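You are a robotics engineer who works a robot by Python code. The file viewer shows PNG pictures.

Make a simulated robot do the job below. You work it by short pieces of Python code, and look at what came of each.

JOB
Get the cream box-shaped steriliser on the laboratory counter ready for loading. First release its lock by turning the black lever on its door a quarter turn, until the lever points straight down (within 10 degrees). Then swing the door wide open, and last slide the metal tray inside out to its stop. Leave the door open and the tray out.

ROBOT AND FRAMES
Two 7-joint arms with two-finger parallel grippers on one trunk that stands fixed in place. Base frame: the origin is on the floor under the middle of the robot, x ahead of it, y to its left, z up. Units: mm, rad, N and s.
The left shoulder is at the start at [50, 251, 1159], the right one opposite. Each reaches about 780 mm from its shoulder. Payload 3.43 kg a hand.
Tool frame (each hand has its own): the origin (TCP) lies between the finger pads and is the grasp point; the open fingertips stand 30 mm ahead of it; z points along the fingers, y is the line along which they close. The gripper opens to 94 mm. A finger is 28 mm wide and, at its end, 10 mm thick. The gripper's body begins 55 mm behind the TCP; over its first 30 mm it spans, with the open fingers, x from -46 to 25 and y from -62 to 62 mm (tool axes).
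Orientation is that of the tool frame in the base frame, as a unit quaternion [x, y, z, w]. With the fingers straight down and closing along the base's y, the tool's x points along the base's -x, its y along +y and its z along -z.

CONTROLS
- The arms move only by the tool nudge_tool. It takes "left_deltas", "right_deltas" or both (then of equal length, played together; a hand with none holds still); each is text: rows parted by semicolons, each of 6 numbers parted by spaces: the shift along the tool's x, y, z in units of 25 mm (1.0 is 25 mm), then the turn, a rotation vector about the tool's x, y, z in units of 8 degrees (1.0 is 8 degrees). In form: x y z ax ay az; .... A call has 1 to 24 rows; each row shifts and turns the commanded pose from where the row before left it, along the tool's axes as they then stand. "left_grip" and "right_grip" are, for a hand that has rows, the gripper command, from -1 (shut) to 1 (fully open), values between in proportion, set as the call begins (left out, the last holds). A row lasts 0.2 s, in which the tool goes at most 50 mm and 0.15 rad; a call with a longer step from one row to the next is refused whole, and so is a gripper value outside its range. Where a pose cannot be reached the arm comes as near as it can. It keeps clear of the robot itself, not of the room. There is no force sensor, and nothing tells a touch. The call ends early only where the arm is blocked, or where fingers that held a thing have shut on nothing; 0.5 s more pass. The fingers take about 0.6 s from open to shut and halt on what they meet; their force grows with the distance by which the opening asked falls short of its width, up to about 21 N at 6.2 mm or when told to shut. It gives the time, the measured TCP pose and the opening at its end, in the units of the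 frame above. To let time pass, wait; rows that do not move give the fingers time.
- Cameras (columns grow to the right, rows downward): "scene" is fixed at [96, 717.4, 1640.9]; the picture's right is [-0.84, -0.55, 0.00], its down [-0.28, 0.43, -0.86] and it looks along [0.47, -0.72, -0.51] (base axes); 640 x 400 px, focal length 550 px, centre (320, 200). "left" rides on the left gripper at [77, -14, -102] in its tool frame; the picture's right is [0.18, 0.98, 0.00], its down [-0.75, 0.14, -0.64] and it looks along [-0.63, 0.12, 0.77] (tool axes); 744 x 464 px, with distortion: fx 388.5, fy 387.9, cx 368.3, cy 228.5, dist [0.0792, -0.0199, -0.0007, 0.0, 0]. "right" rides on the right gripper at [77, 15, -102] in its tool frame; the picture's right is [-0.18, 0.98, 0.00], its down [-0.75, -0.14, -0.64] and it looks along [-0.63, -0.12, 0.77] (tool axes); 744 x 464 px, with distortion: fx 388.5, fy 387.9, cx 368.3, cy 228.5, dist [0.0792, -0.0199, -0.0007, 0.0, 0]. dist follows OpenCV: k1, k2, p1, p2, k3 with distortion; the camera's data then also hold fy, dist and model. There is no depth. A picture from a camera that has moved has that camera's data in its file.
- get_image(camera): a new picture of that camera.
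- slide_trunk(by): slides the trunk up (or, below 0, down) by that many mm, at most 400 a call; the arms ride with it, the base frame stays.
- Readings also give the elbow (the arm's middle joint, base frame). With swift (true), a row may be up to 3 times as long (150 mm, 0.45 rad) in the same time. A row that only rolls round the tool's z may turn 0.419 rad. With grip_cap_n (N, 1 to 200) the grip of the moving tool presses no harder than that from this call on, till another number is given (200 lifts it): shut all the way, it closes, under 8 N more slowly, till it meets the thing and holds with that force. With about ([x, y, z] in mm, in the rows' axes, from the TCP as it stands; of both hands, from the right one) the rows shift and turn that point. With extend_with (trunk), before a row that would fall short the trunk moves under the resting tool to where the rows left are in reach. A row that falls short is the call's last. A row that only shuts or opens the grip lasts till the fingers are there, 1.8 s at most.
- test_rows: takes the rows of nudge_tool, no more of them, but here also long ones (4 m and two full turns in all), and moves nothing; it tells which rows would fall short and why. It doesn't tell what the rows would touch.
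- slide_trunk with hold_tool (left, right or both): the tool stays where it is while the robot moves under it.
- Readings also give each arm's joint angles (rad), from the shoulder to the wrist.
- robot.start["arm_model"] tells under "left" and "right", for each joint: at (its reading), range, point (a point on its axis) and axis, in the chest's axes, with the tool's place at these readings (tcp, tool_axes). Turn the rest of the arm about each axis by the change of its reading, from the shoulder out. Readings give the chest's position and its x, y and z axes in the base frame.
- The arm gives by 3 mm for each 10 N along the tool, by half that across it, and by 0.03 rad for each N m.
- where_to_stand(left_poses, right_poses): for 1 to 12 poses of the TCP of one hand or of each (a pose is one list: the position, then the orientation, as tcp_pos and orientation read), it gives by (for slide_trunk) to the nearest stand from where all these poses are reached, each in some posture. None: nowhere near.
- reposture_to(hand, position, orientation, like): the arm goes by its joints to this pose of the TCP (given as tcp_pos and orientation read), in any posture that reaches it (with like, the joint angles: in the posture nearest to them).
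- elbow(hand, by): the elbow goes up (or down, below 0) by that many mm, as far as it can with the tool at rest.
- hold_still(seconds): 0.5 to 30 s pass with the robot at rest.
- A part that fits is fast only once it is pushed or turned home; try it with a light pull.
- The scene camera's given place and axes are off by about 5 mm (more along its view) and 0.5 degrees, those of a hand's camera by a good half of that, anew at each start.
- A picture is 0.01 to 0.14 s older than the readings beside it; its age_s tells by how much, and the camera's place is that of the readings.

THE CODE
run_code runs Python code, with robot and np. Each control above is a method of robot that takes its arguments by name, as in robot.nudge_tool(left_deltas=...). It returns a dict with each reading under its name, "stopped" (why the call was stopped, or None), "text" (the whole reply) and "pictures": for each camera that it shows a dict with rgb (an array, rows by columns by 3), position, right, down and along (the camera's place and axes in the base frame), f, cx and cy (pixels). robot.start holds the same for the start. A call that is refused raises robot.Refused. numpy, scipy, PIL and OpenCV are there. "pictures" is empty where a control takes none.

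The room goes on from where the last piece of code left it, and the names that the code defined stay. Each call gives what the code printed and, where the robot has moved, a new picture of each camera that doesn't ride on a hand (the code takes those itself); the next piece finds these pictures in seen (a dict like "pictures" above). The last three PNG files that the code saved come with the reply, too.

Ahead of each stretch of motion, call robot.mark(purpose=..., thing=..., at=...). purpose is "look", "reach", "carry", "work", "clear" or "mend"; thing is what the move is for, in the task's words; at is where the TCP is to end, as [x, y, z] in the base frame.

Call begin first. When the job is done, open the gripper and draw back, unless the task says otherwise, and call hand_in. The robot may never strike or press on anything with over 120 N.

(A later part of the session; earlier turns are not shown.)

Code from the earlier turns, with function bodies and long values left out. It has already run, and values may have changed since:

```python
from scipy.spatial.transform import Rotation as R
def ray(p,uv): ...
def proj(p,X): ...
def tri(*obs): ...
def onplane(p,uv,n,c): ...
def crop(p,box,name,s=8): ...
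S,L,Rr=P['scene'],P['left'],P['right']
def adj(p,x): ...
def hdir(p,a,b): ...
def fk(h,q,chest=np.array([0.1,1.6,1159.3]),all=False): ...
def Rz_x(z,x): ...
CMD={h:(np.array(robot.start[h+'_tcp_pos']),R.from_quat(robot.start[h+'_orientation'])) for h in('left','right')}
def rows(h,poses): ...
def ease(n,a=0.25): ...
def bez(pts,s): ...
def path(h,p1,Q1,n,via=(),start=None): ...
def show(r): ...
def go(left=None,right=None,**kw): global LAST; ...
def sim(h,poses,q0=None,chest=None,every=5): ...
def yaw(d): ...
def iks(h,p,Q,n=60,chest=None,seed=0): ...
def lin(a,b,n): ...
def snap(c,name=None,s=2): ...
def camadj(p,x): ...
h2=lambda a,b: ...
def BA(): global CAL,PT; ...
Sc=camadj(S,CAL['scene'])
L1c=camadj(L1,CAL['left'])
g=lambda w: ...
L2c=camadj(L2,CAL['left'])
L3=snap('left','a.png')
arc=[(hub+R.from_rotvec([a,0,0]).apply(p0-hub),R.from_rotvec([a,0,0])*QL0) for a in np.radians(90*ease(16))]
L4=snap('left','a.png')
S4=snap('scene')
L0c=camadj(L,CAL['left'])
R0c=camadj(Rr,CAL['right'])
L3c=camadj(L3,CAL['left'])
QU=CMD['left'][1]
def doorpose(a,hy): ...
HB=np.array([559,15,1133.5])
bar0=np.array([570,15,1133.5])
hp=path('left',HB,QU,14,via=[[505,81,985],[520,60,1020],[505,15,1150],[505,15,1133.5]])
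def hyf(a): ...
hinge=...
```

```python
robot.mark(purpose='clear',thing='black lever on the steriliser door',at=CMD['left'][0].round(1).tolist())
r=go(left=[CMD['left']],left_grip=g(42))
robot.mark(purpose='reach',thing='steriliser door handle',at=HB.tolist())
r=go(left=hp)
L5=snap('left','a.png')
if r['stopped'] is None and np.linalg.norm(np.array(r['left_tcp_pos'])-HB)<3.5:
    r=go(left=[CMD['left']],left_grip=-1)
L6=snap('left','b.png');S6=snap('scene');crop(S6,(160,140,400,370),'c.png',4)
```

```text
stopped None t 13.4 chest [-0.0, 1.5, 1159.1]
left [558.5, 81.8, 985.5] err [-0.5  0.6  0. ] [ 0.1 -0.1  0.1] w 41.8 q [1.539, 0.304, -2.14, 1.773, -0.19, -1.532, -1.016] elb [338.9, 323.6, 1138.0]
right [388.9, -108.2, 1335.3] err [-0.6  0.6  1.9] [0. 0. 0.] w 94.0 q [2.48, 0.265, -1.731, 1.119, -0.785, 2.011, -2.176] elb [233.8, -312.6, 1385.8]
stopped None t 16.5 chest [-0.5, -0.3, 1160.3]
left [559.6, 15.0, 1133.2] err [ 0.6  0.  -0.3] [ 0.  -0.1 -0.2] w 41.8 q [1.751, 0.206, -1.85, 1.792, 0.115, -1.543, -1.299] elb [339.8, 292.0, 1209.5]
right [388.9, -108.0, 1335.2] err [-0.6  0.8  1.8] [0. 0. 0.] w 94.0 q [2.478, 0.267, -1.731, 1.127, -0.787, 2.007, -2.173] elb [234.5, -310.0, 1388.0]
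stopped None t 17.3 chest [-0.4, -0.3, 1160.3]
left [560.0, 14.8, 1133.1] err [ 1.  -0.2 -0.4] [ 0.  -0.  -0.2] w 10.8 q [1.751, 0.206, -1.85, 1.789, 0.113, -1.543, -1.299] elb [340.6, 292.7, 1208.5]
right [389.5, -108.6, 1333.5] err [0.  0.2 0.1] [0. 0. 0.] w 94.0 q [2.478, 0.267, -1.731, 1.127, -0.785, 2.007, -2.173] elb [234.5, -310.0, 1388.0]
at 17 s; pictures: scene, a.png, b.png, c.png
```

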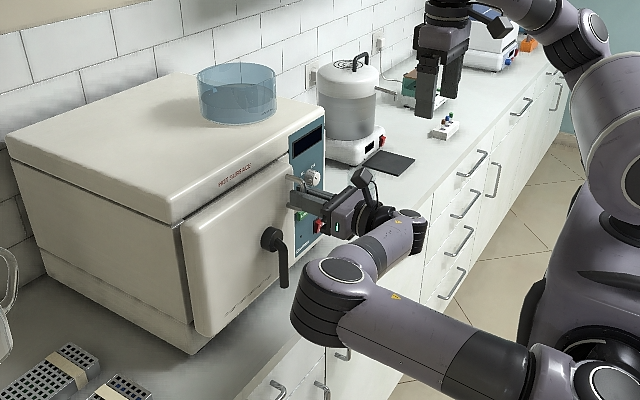

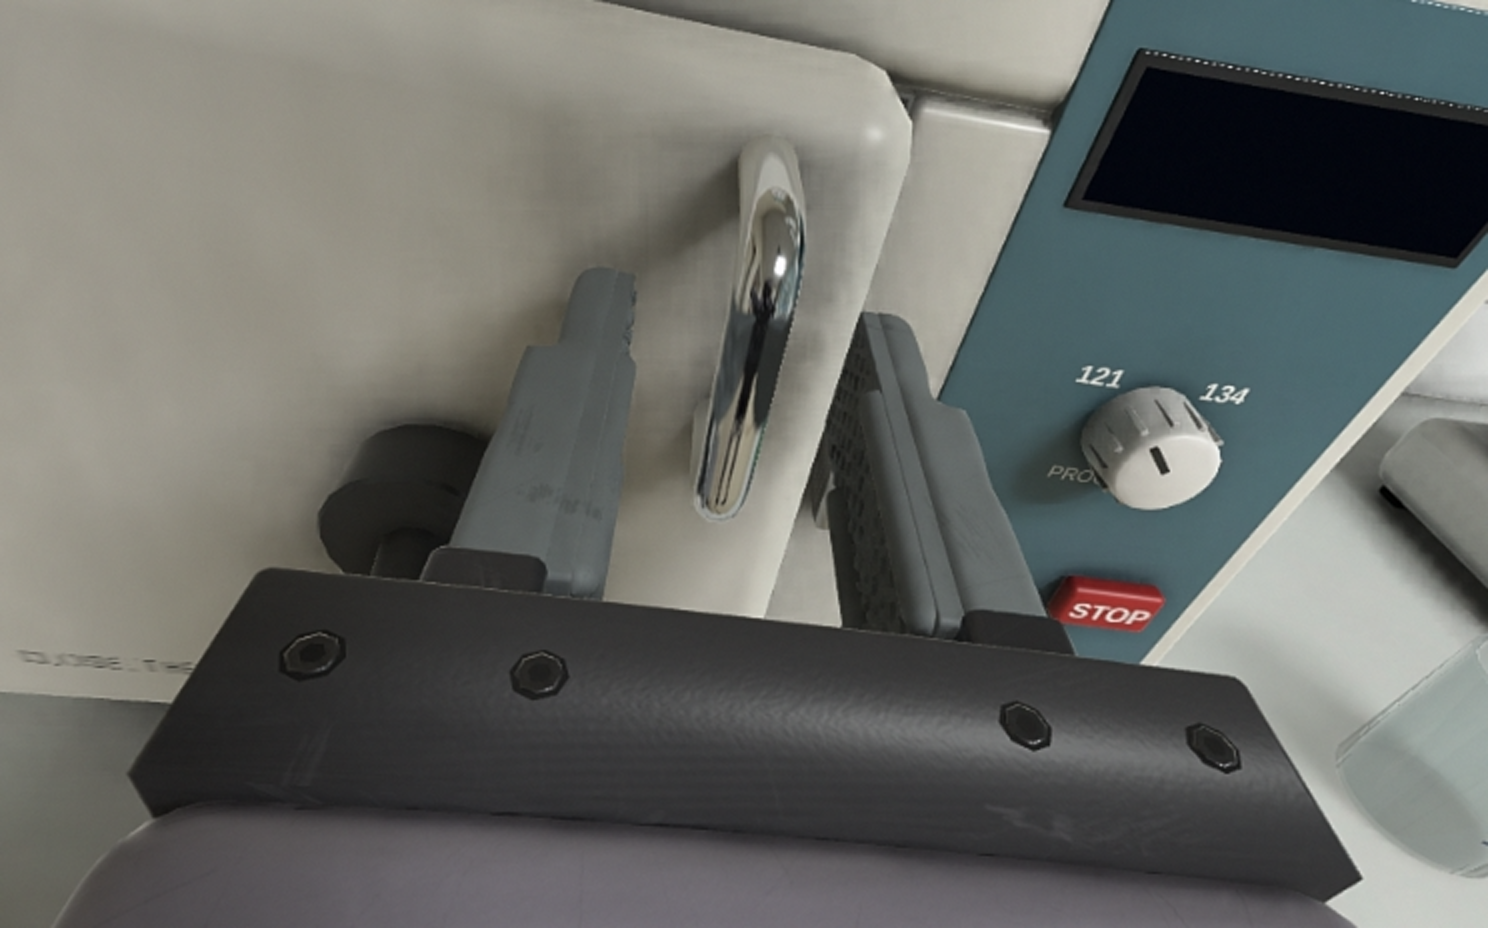

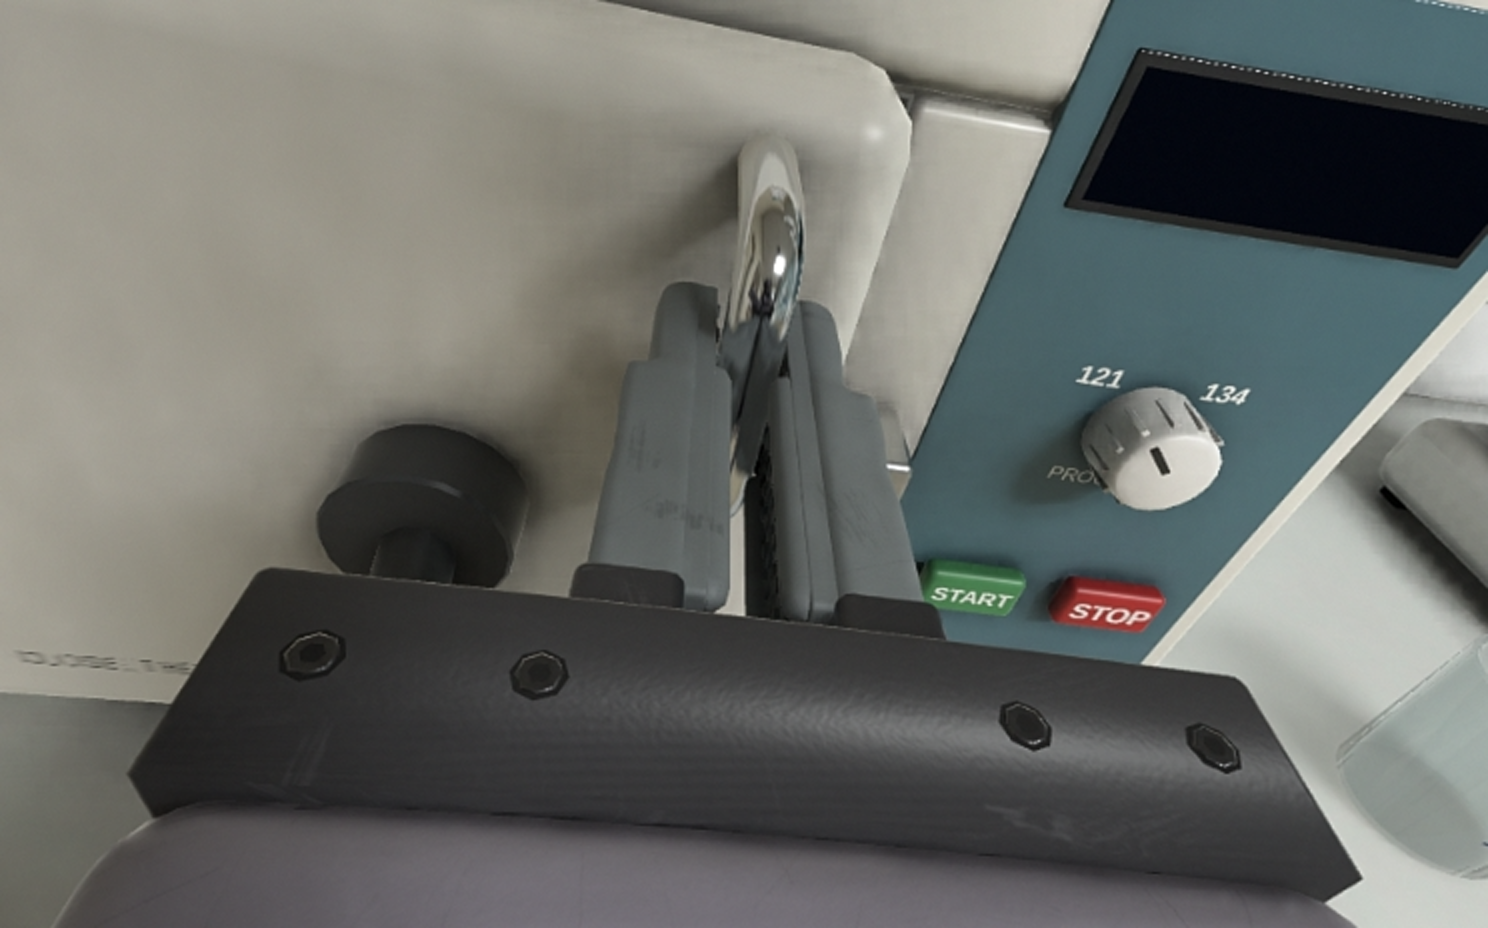

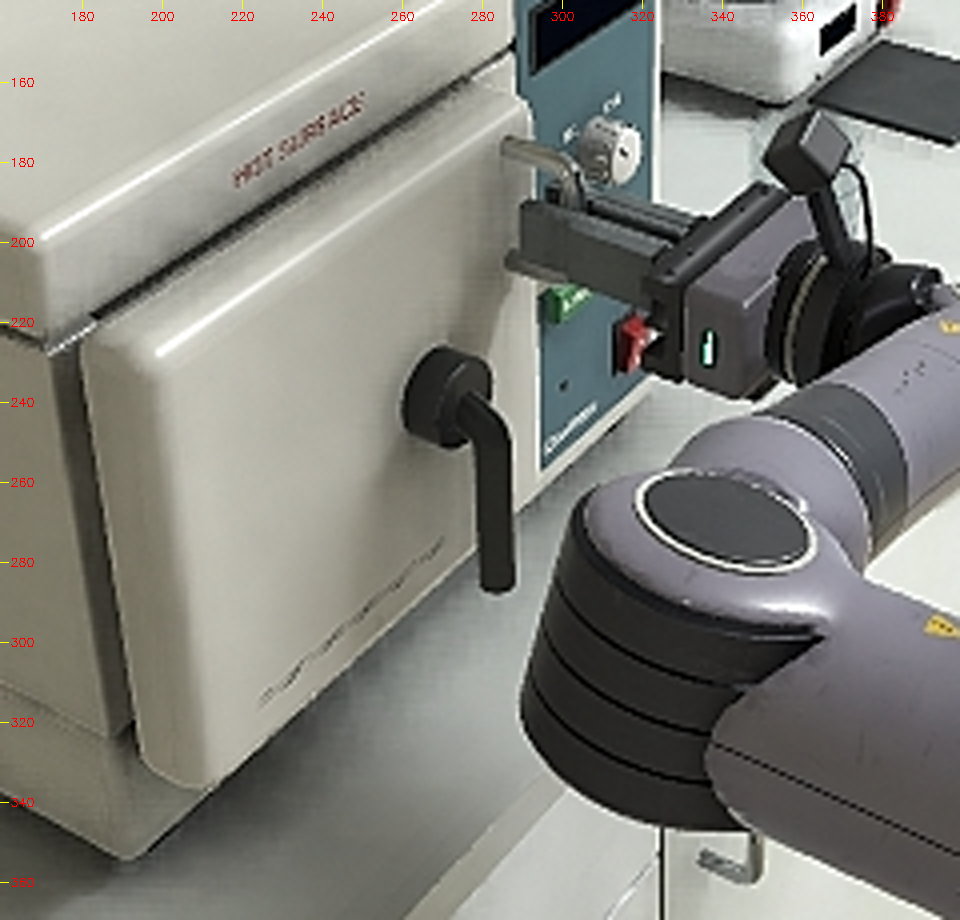

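```python
print('lever',onplane(Sc,(283,252),[1,0,0],570),onplane(Sc,(283.8,285),[1,0,0],570))
hinge=np.array([630,243,1133.5])
robot.mark(purpose='work',thing='steriliser door',at=doorpose(100,hyf(100))[0].round().tolist())
r=go(left=[doorpose(a,a) for a in 15*ease(7)])
L7=snap('left','b.png');S7=snap('scene');crop(S7,(160,140,400,370),'c.png',4);R7=snap('right','a.png')
```

```text
lever [ 570.    81.  1050.5] [570.   81.6 975.3]
stopped None t 19.1 chest [-0.1, -1.4, 1159.0]
left [499.0, 36.6, 1133.7] err [-3.4 -4.5  0.2] [-0.  -0.1 -0.8] w 10.8 q [1.812, 0.454, -1.908, 2.152, -0.003, -1.389, -1.255] elb [320.8, 365.5, 1214.9]
right [388.9, -110.7, 1333.5] err [-0.6 -1.9  0.1] [ 0.  -0.1 -0. ] w 94.0 q [2.478, 0.265, -1.731, 1.122, -0.785, 2.011, -2.175] elb [231.1, -307.7, 1387.9]
at 19 s; pictures: scene, b.png, c.png, a.png
```

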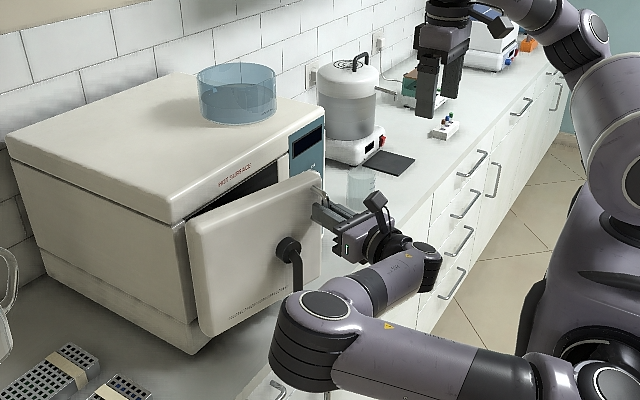

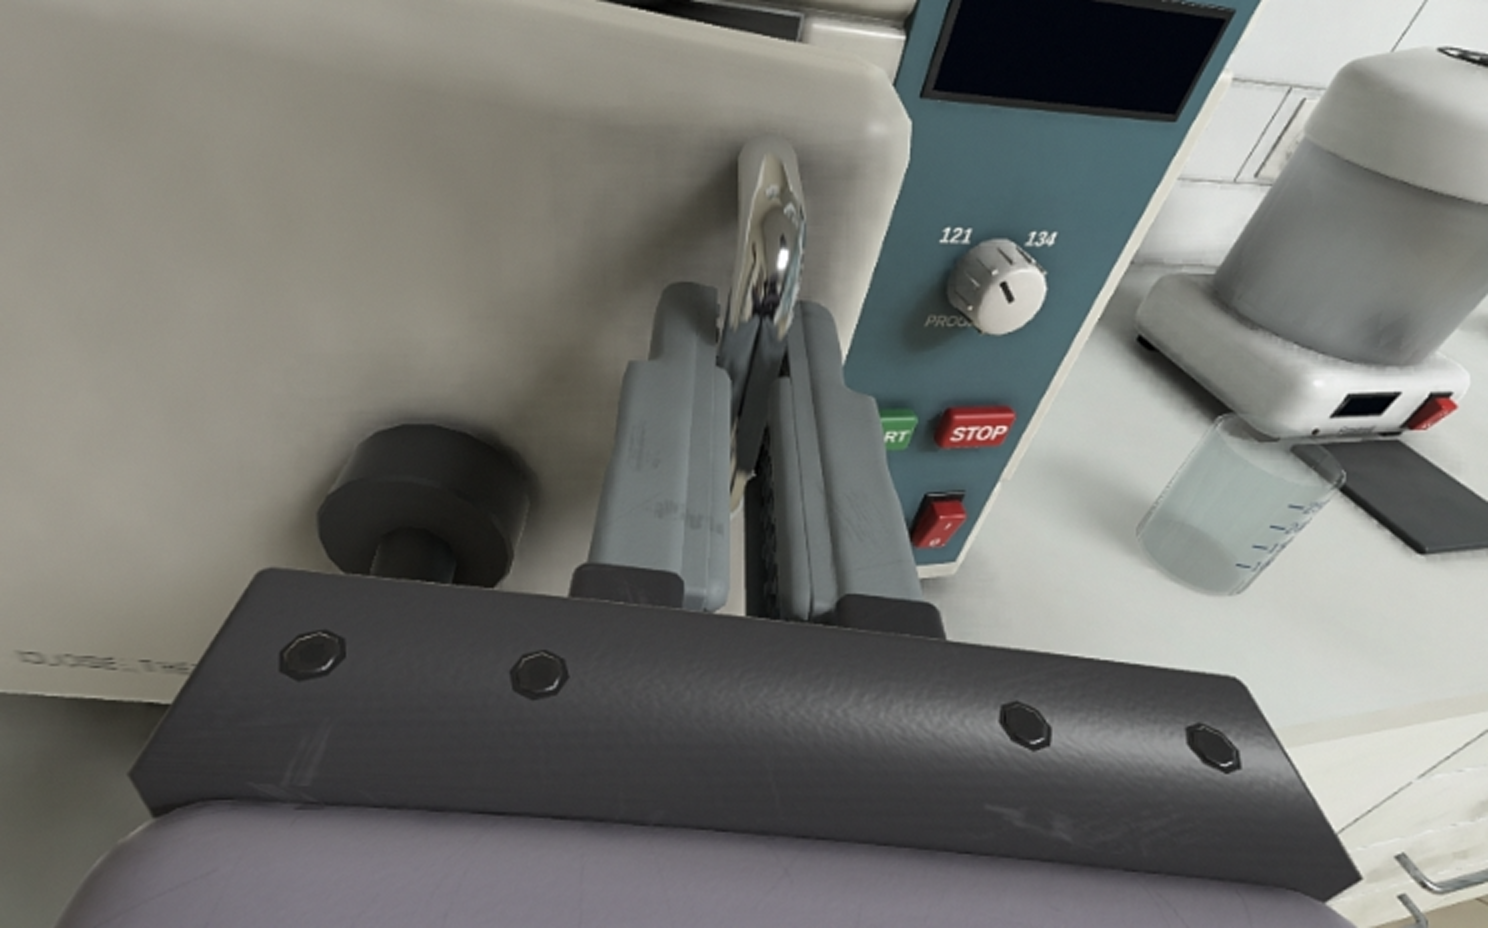

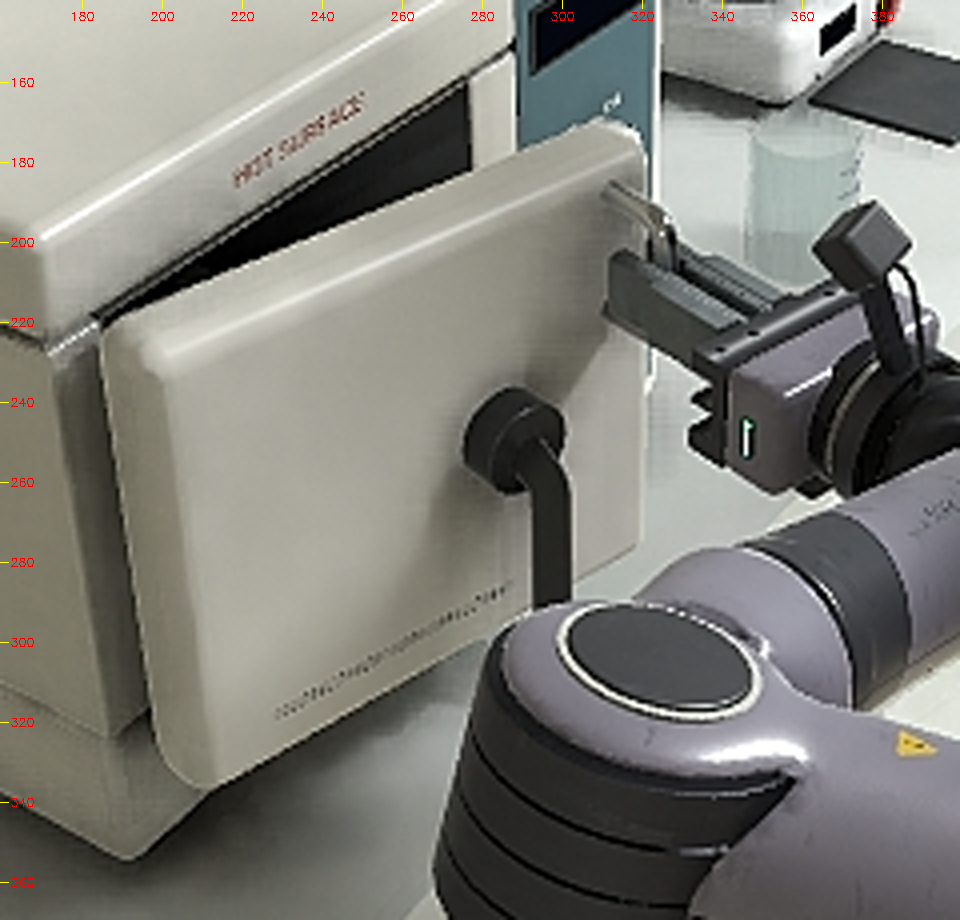

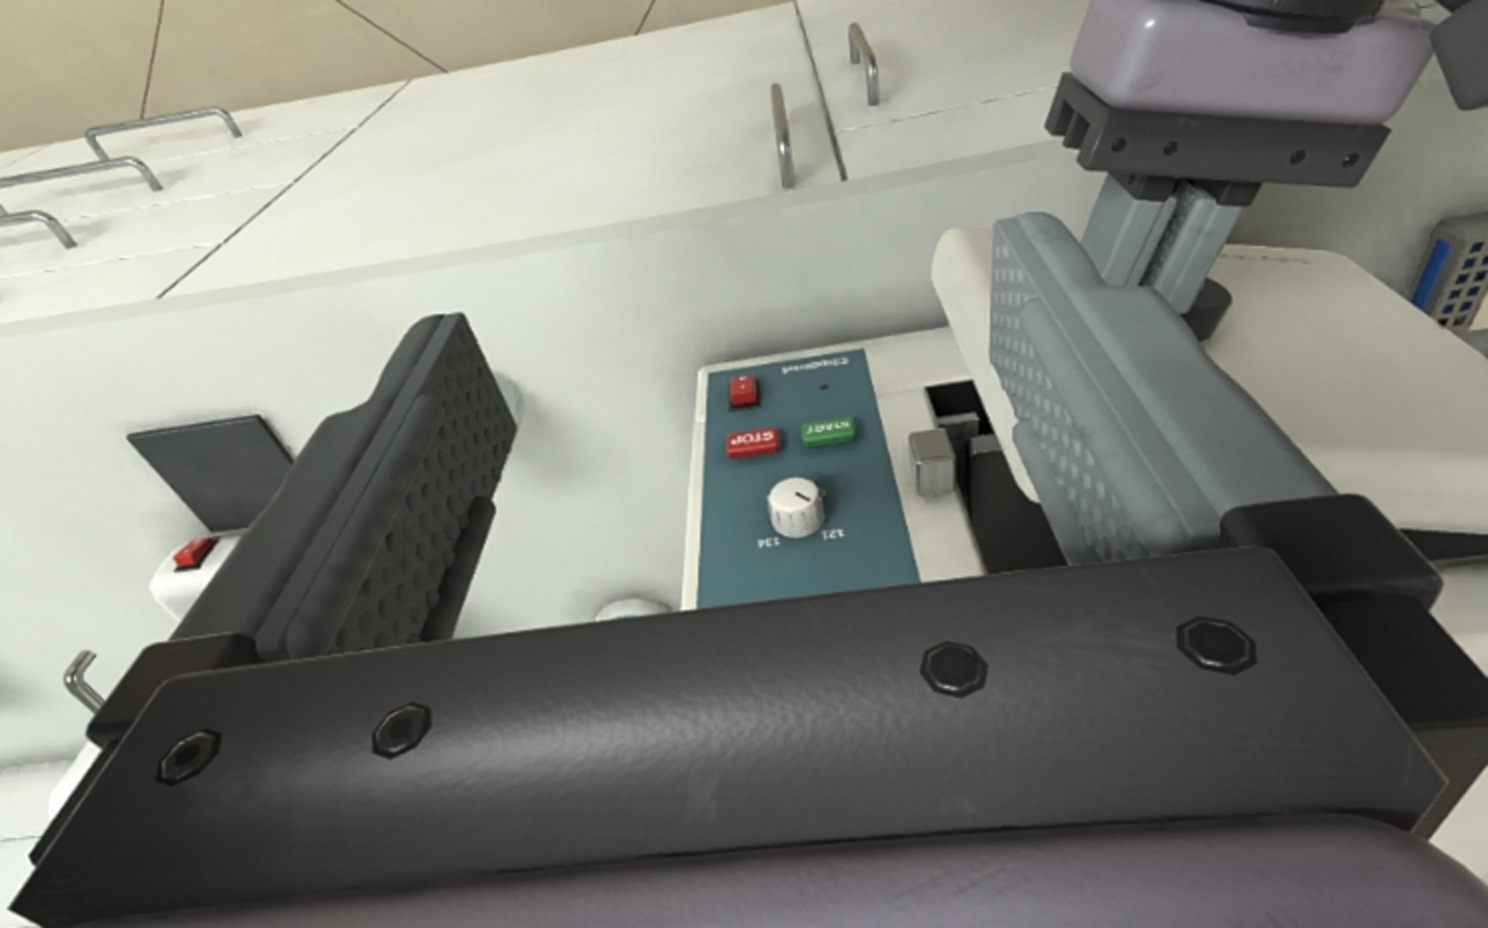

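```python
def fithinge(p0,p1,a):
    M=yaw(-a).as_matrix()[:2,:2];return np.linalg.solve(np.eye(2)-M,np.array(p1[:2])-M@np.array(p0[:2]))
print(fithinge([559.8,14.9],[499,36.6],15.6))
print('door angle',hdir(Sc,(199,228),(289.5,166)),hdir(Sc,(200,230),(316,176.5)))
hinge=np.array([608,243,1133.5]);print(doorpose(15.6,15.6)[0])
dp=[doorpose(a,hyf(a)) for a in 16.5+(60-16.5)*ease(12)]
print(robot.test_rows(left_deltas=rows('left',dp+[doorpose(a,hyf(a)) for a in range(65,121,5)]))['text'])
```

```text
[608.60693165 247.67541217]
door angle 0.52 -13.06
[ 499.49131513   36.57600598 1133.5       ]
every row is in reach
at 19 s; pictures: scene
```

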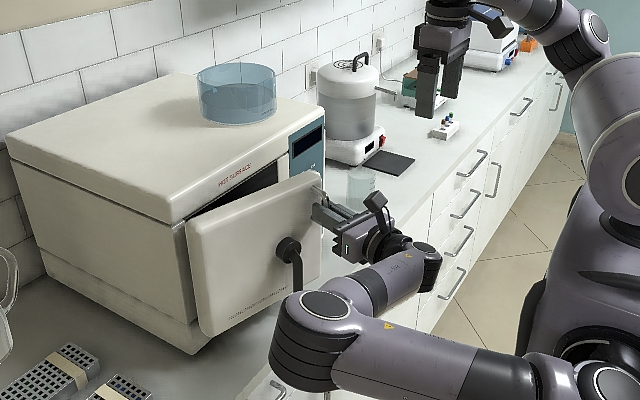

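```python
hinge=np.array([608,244,1133.5])
r=go(left=[doorpose(a,hyf(a)) for a in 16.2+(55-16.2)*ease(11)])
L8=snap('left','b.png');S8=snap('scene');crop(S8,(160,140,400,370),'c.png',4);R8=snap('right','a.png')
ya=lambda r:-np.degrees((R.from_quat(r['left_orientation'])*QU.inv()).as_rotvec()[2])
print(ya(r),fithinge([559.8,14.9],r['left_tcp_pos'],ya(r)-0.2))
```

```text
stopped None t 21.6 chest [0.5, 0.8, 1160.0]
left [392.6, 152.1, 1132.3] err [ 0.3 -0.7 -1.2] [0.1 0.  0. ] w 10.8 q [1.51, 1.414, -1.625, 2.428, -0.939, -0.087, -0.723] elb [116.6, 543.1, 1153.9]
right [389.0, -108.6, 1333.2] err [-0.5  0.2 -0.2] [0. 0. 0.] w 94.0 q [2.478, 0.265, -1.73, 1.121, -0.785, 2.011, -2.175] elb [231.1, -307.7, 1387.9]
54.97758998301062 [608.60618611 244.85797607]
at 22 s; pictures: scene, b.png, c.png, a.png
```

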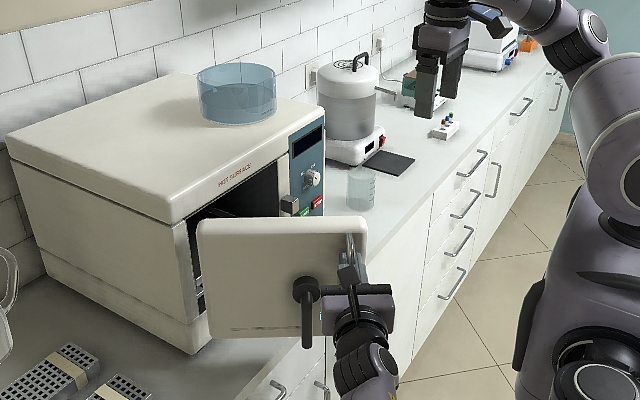

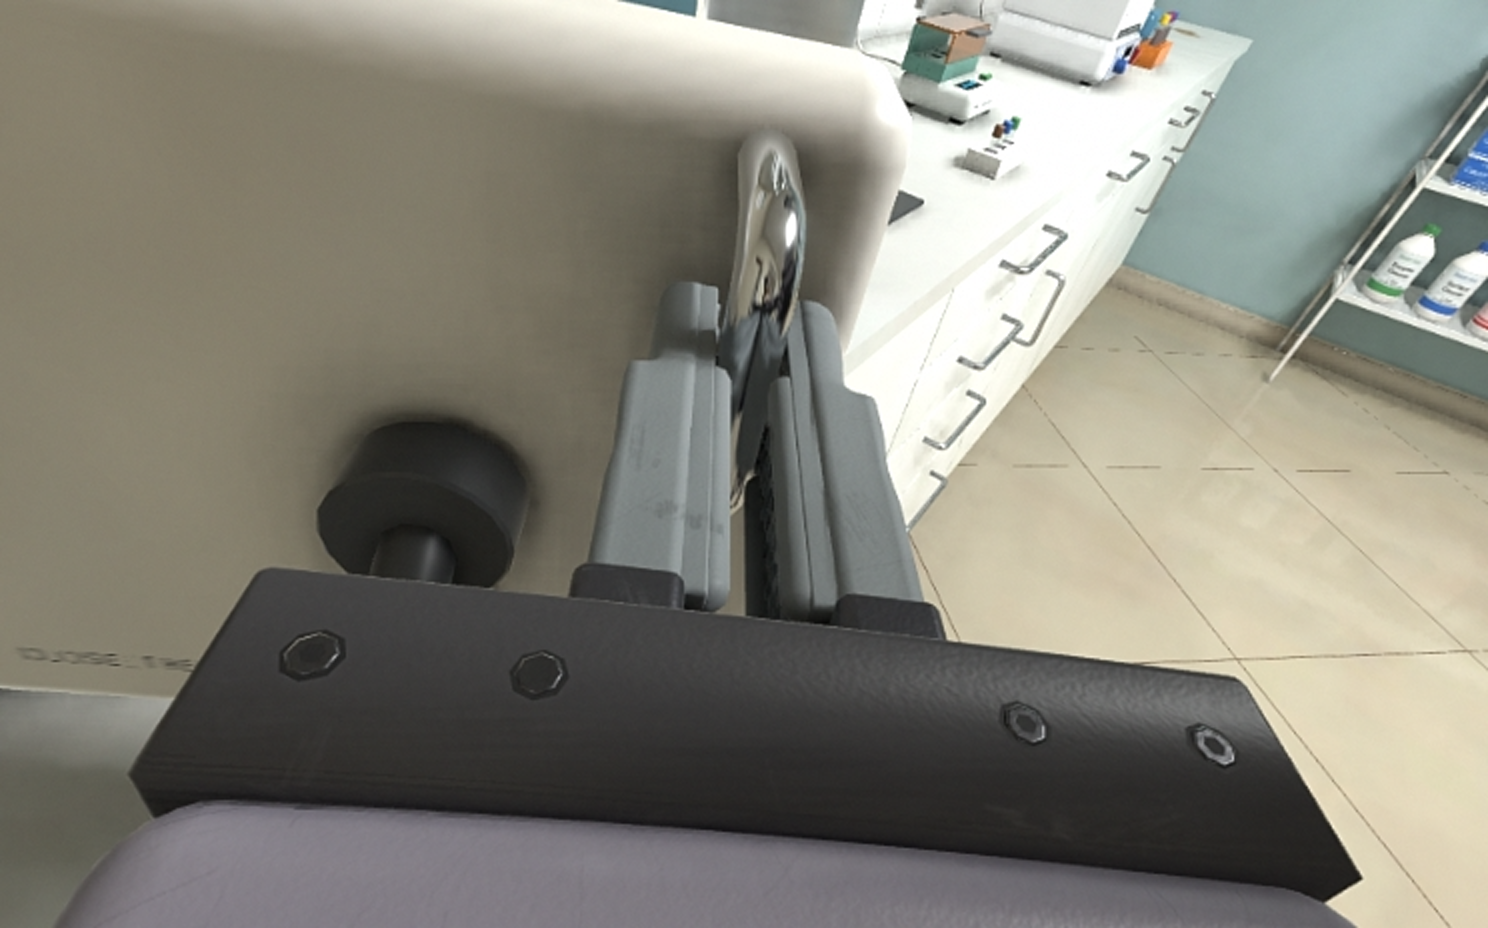

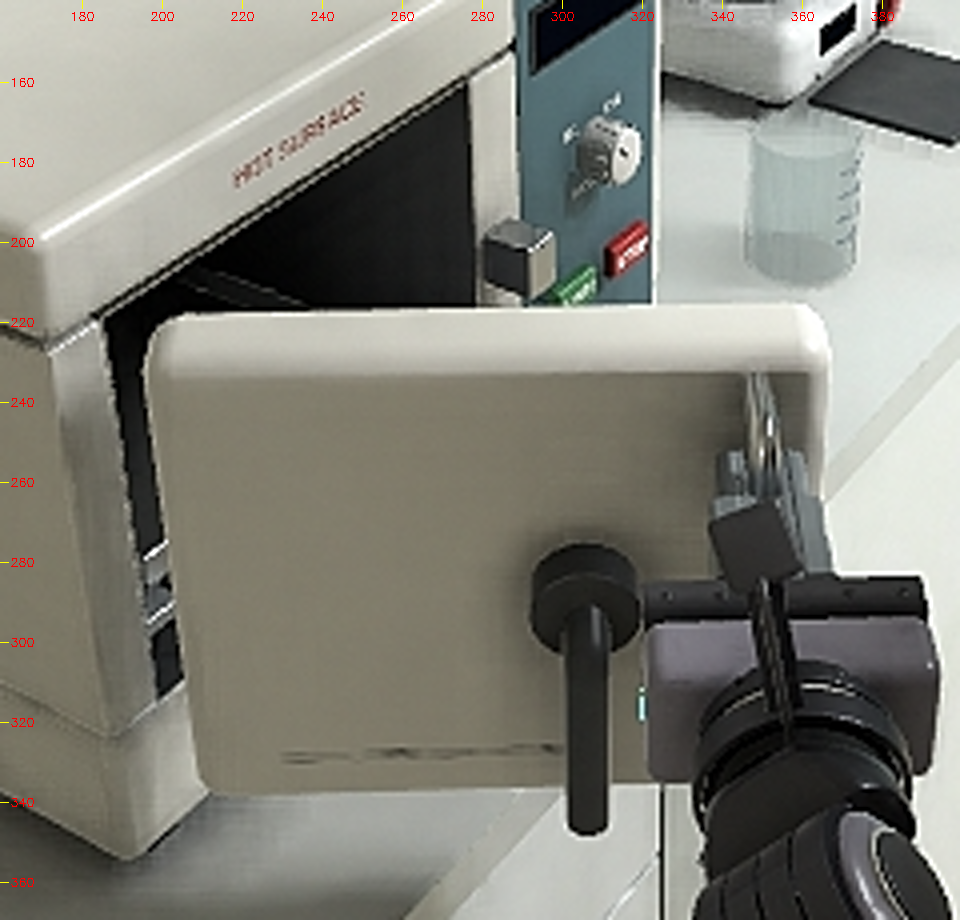

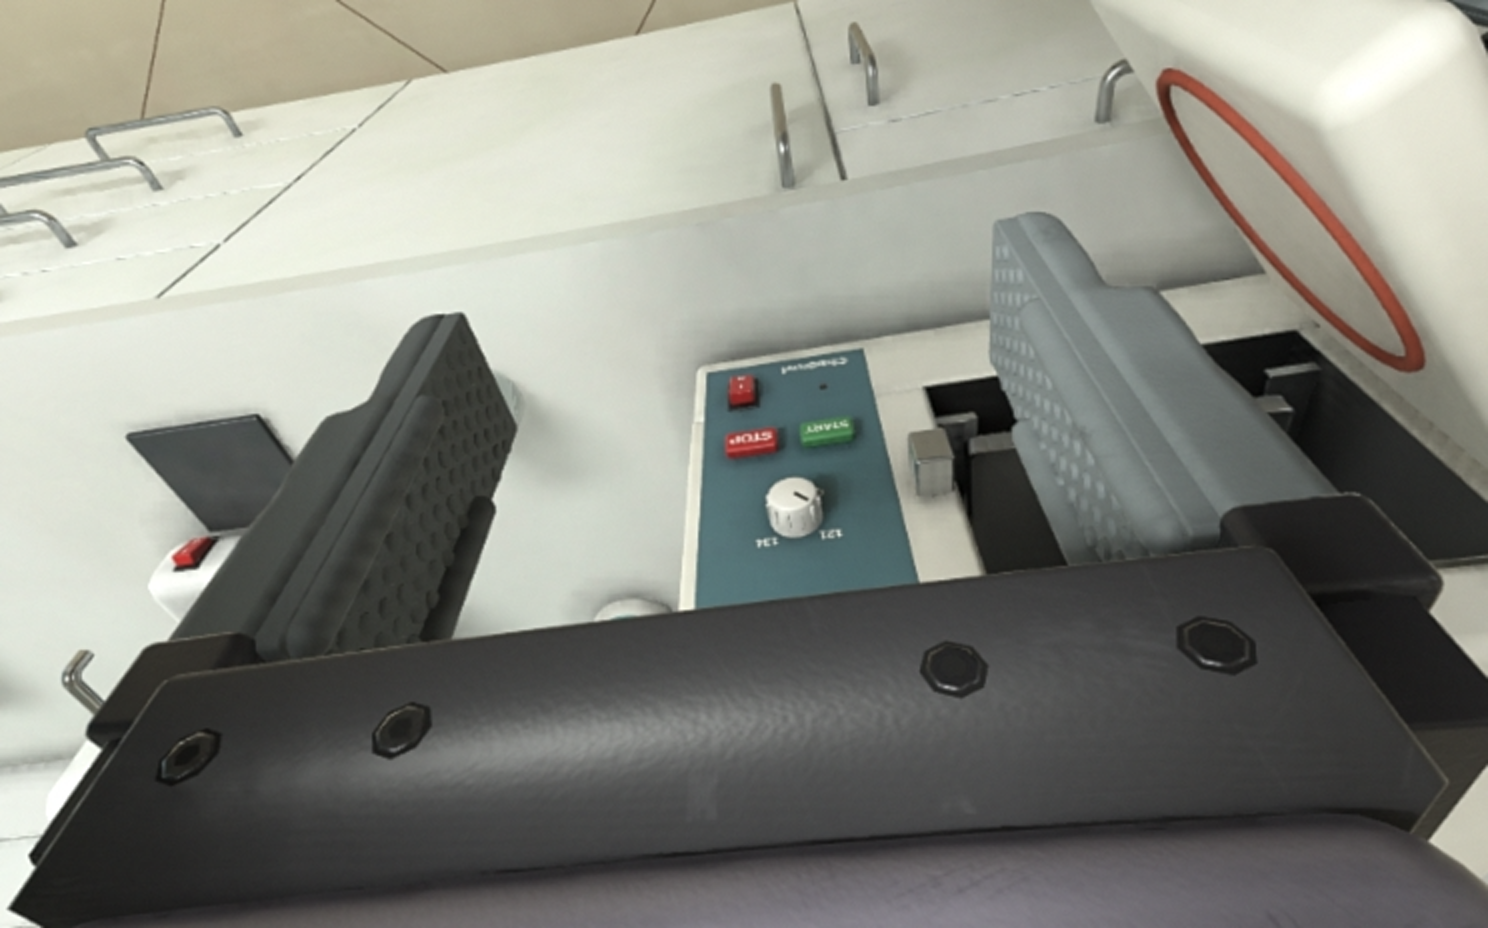

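```python
def hyf(a): return a if a<65 else 65+35*(1-np.exp(-(a-65)/35))
dp=[doorpose(a,hyf(a)) for a in 55+(90.5-55)*ease(11)]
t=robot.test_rows(left_deltas=rows('left',dp+[doorpose(a,hyf(a)) for a in range(95,121,5)]))['text'];print(t)
if t.startswith('every'):
    r=go(left=dp)
    L9=snap('left','b.png');R9=snap('right','a.png')
```

```text
every row is in reach
stopped None t 25.1 chest [0.3, 0.4, 1159.9]
left [378.9, 293.5, 1133.1] err [ 0.9 -1.4 -0.4] [ 0.  -0.1 -0.1] w 10.9 q [0.508, 1.534, -0.571, 1.848, -0.024, 1.155, -1.63] elb [76.2, 550.3, 1146.6]
right [388.8, -109.1, 1333.2] err [-0.7 -0.3 -0.2] [0. 0. 0.] w 94.0 q [2.482, 0.265, -1.735, 1.121, -0.784, 2.009, -2.178] elb [231.1, -307.7, 1387.9]
at 25 s; pictures: scene, b.png, a.png
```

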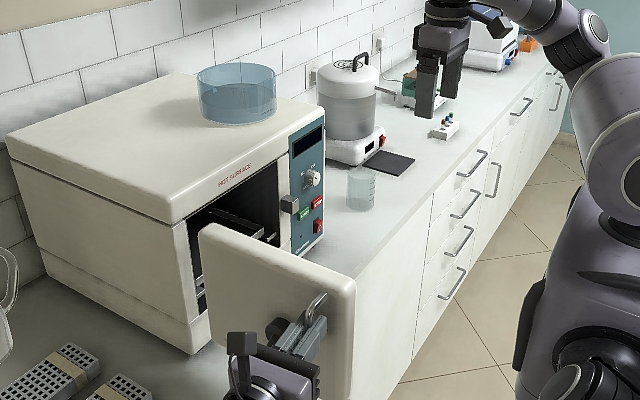

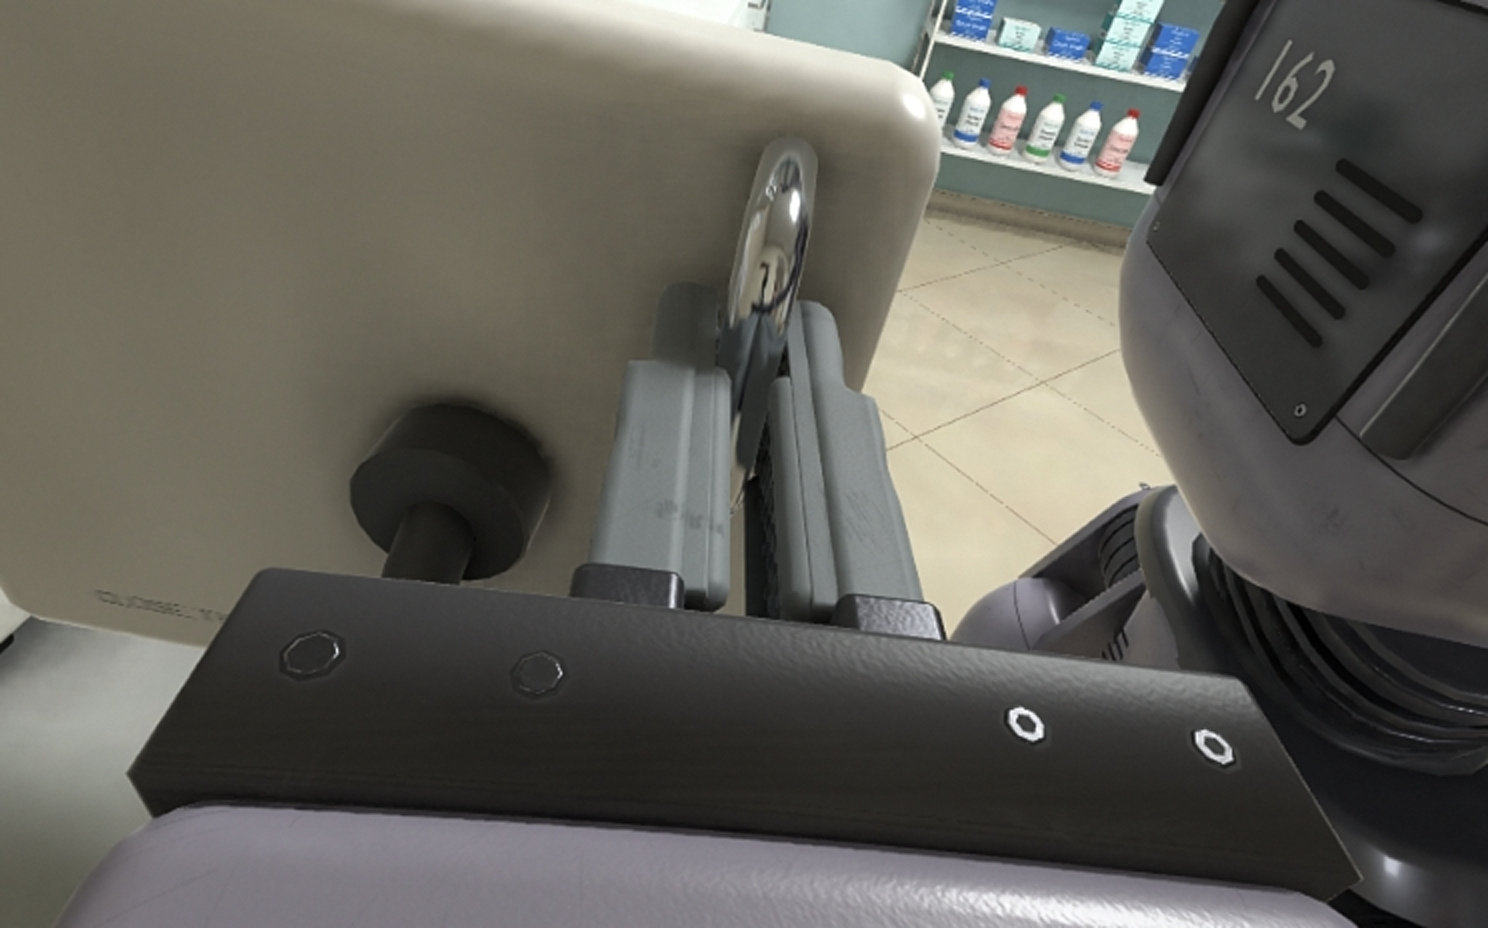

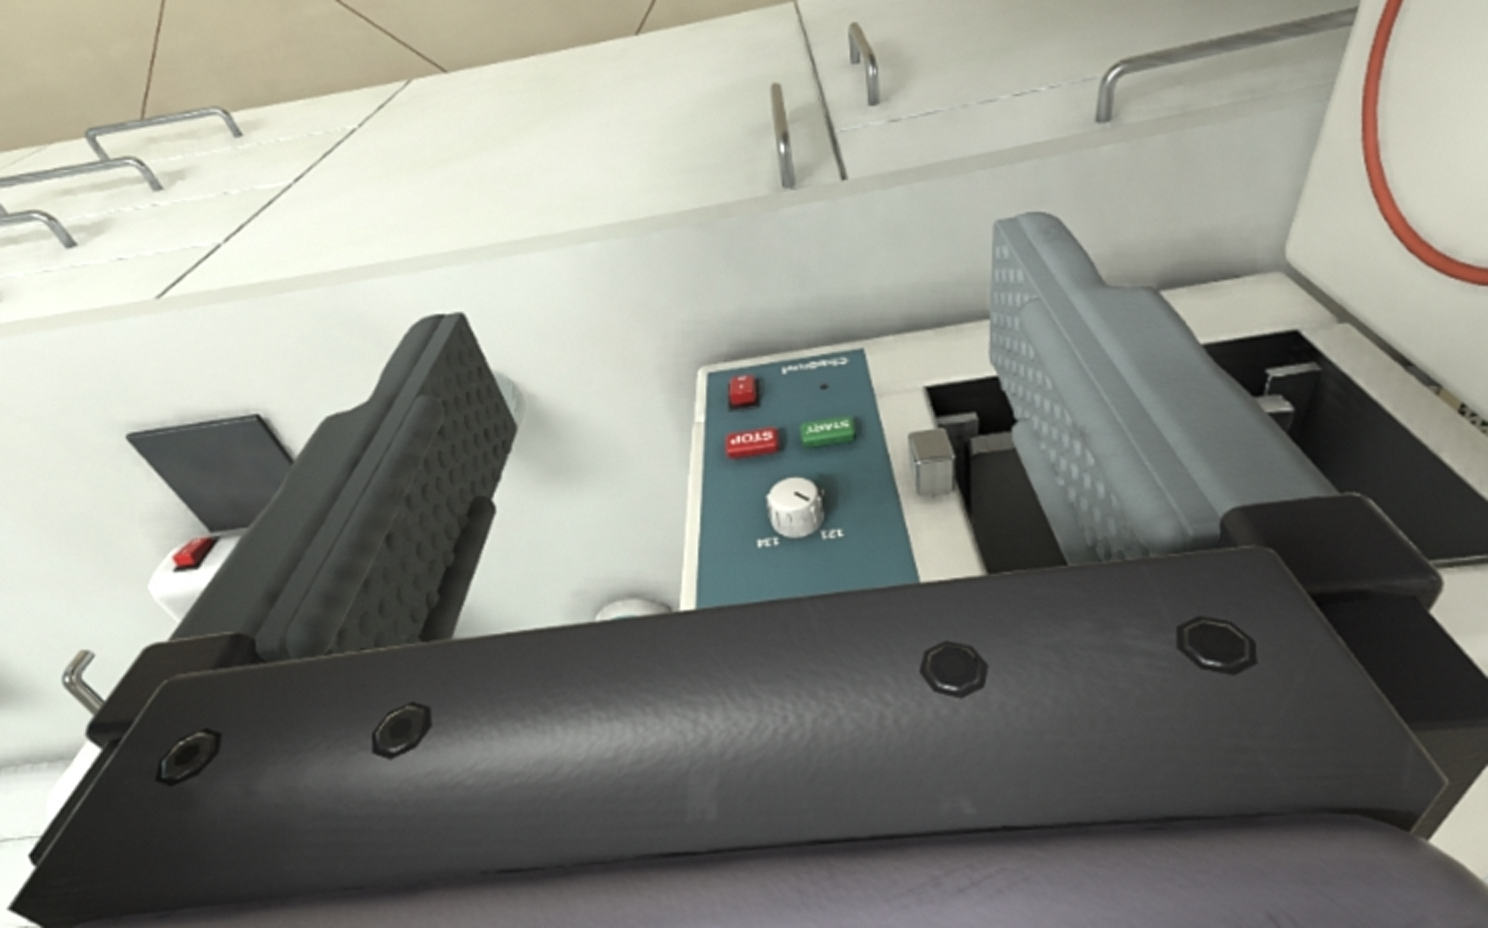

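```python
A=90.5
def doorstep(a1,n=3,**kw):
    global A
    r=go(left=[doorpose(a,hyf(a)) for a in np.linspace(A,a1,n+1)[1:]],**kw);A=a1
    print('tool err',CMD['left'][1].inv().apply(np.array(r['left_tcp_pos'])-CMD['left'][0]).round(1))
    p=snap('left','b.png',1);pc=camadj(p,CAL['left'])
    for a in (a1-2,a1):print(a,'hub face px',proj(pc,np.r_[hinge[:2],0]+yaw(-a).apply(PT['hub']-np.r_[hinge[:2],0])).round(1))
    crop(p,(150,20,500,320),'b.png',3)
    return r
r=doorstep(95.5,grip_cap_n=12)
```

```text
stopped None t 26.0 chest [0.5, 0.5, 1159.9]
left [384.1, 315.9, 1134.1] err [1.3 1.2 0.6] [-0.1 -0.3  0.1] w 10.9 q [0.531, 1.491, -0.559, 1.749, -0.066, 1.269, -1.59] elb [79.3, 546.8, 1138.3]
right [388.9, -108.9, 1333.1] err [-0.6 -0.1 -0.3] [0. 0. 0.] w 94.0 q [2.482, 0.265, -1.735, 1.121, -0.784, 2.009, -2.178] elb [231.1, -307.7, 1387.9]
tool err [ 0.6 -1.4 -1.1]
93.5 hub face px [234.2 251.1]
95.5 hub face px [227.7 258.2]
at 26 s; pictures: scene, b.png
```

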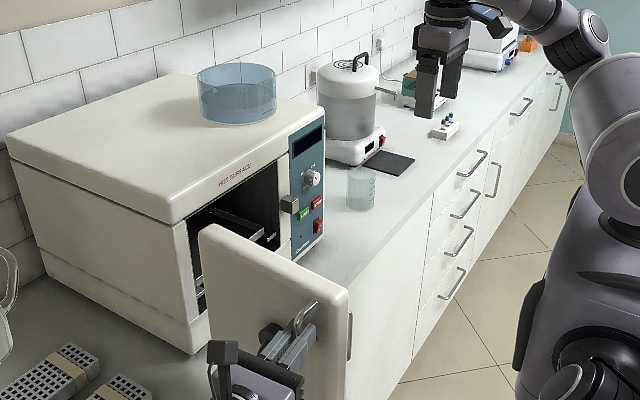

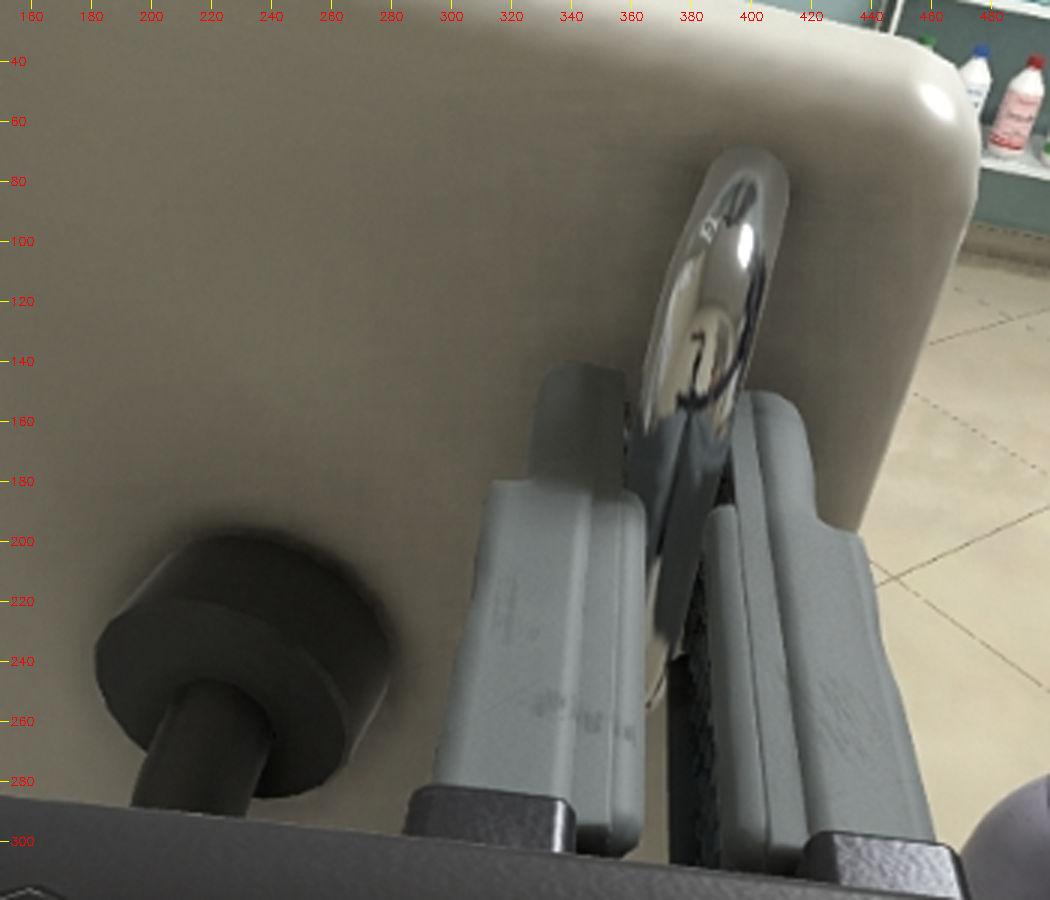

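```python
r=doorstep(101)
```

```text
stopped None t 27.0 chest [0.2, 0.7, 1159.9]
left [390.7, 335.4, 1133.7] err [ 0.7 -0.6  0.2] [-0.2 -0.2 -0.3] w 10.9 q [0.581, 1.415, -0.546, 1.621, -0.131, 1.4, -1.529] elb [96.7, 544.0, 1118.4]
right [388.6, -108.7, 1333.2] err [-0.9  0.1 -0.2] [0. 0. 0.] w 94.0 q [2.482, 0.265, -1.735, 1.121, -0.784, 2.009, -2.178] elb [231.1, -307.7, 1387.9]
tool err [ 0.2 -0.7  0.6]
99 hub face px [242.3 245.2]
101 hub face px [235.6 251.8]
at 27 s; pictures: scene, b.png
```

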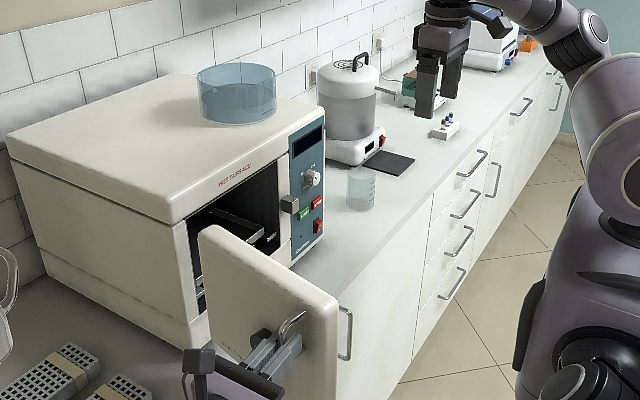

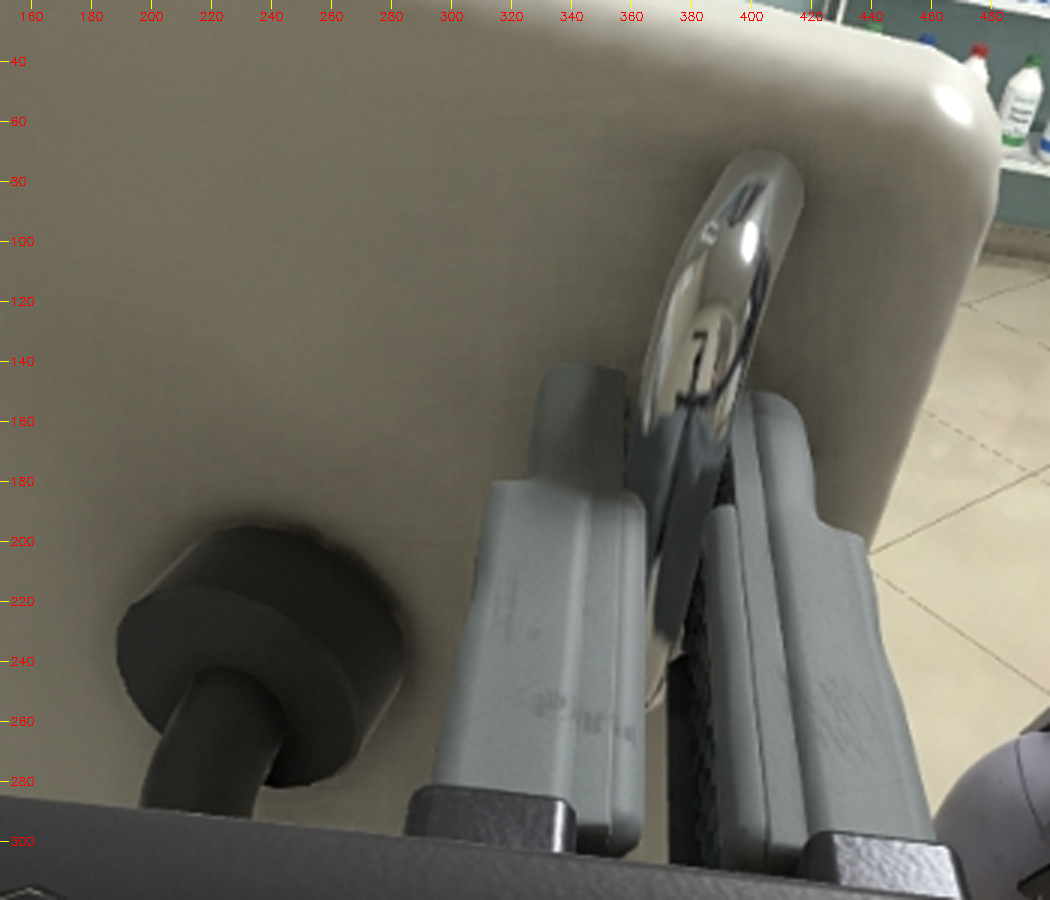

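```python
robot.mark(purpose='work',thing='steriliser door',at=doorpose(106,hyf(106))[0].round().tolist())
r=doorstep(106)
```

```text
stopped None t 27.9 chest [0.2, 0.6, 1159.8]
left [398.4, 355.0, 1133.7] err [0.2 0.4 0.2] [-0.1 -0.3 -0.4] w 10.9 q [0.644, 1.347, -0.545, 1.504, -0.192, 1.511, -1.478] elb [107.5, 537.5, 1108.3]
right [388.6, -108.8, 1333.3] err [-0.9  0.  -0.1] [0. 0. 0.] w 94.0 q [2.482, 0.265, -1.735, 1.121, -0.784, 2.009, -2.178] elb [231.1, -307.7, 1387.9]
tool err [ 0.2 -0.2 -0.3]
104 hub face px [245.2 239.4]
106 hub face px [238.1 245.6]
at 28 s; pictures: scene, b.png
```

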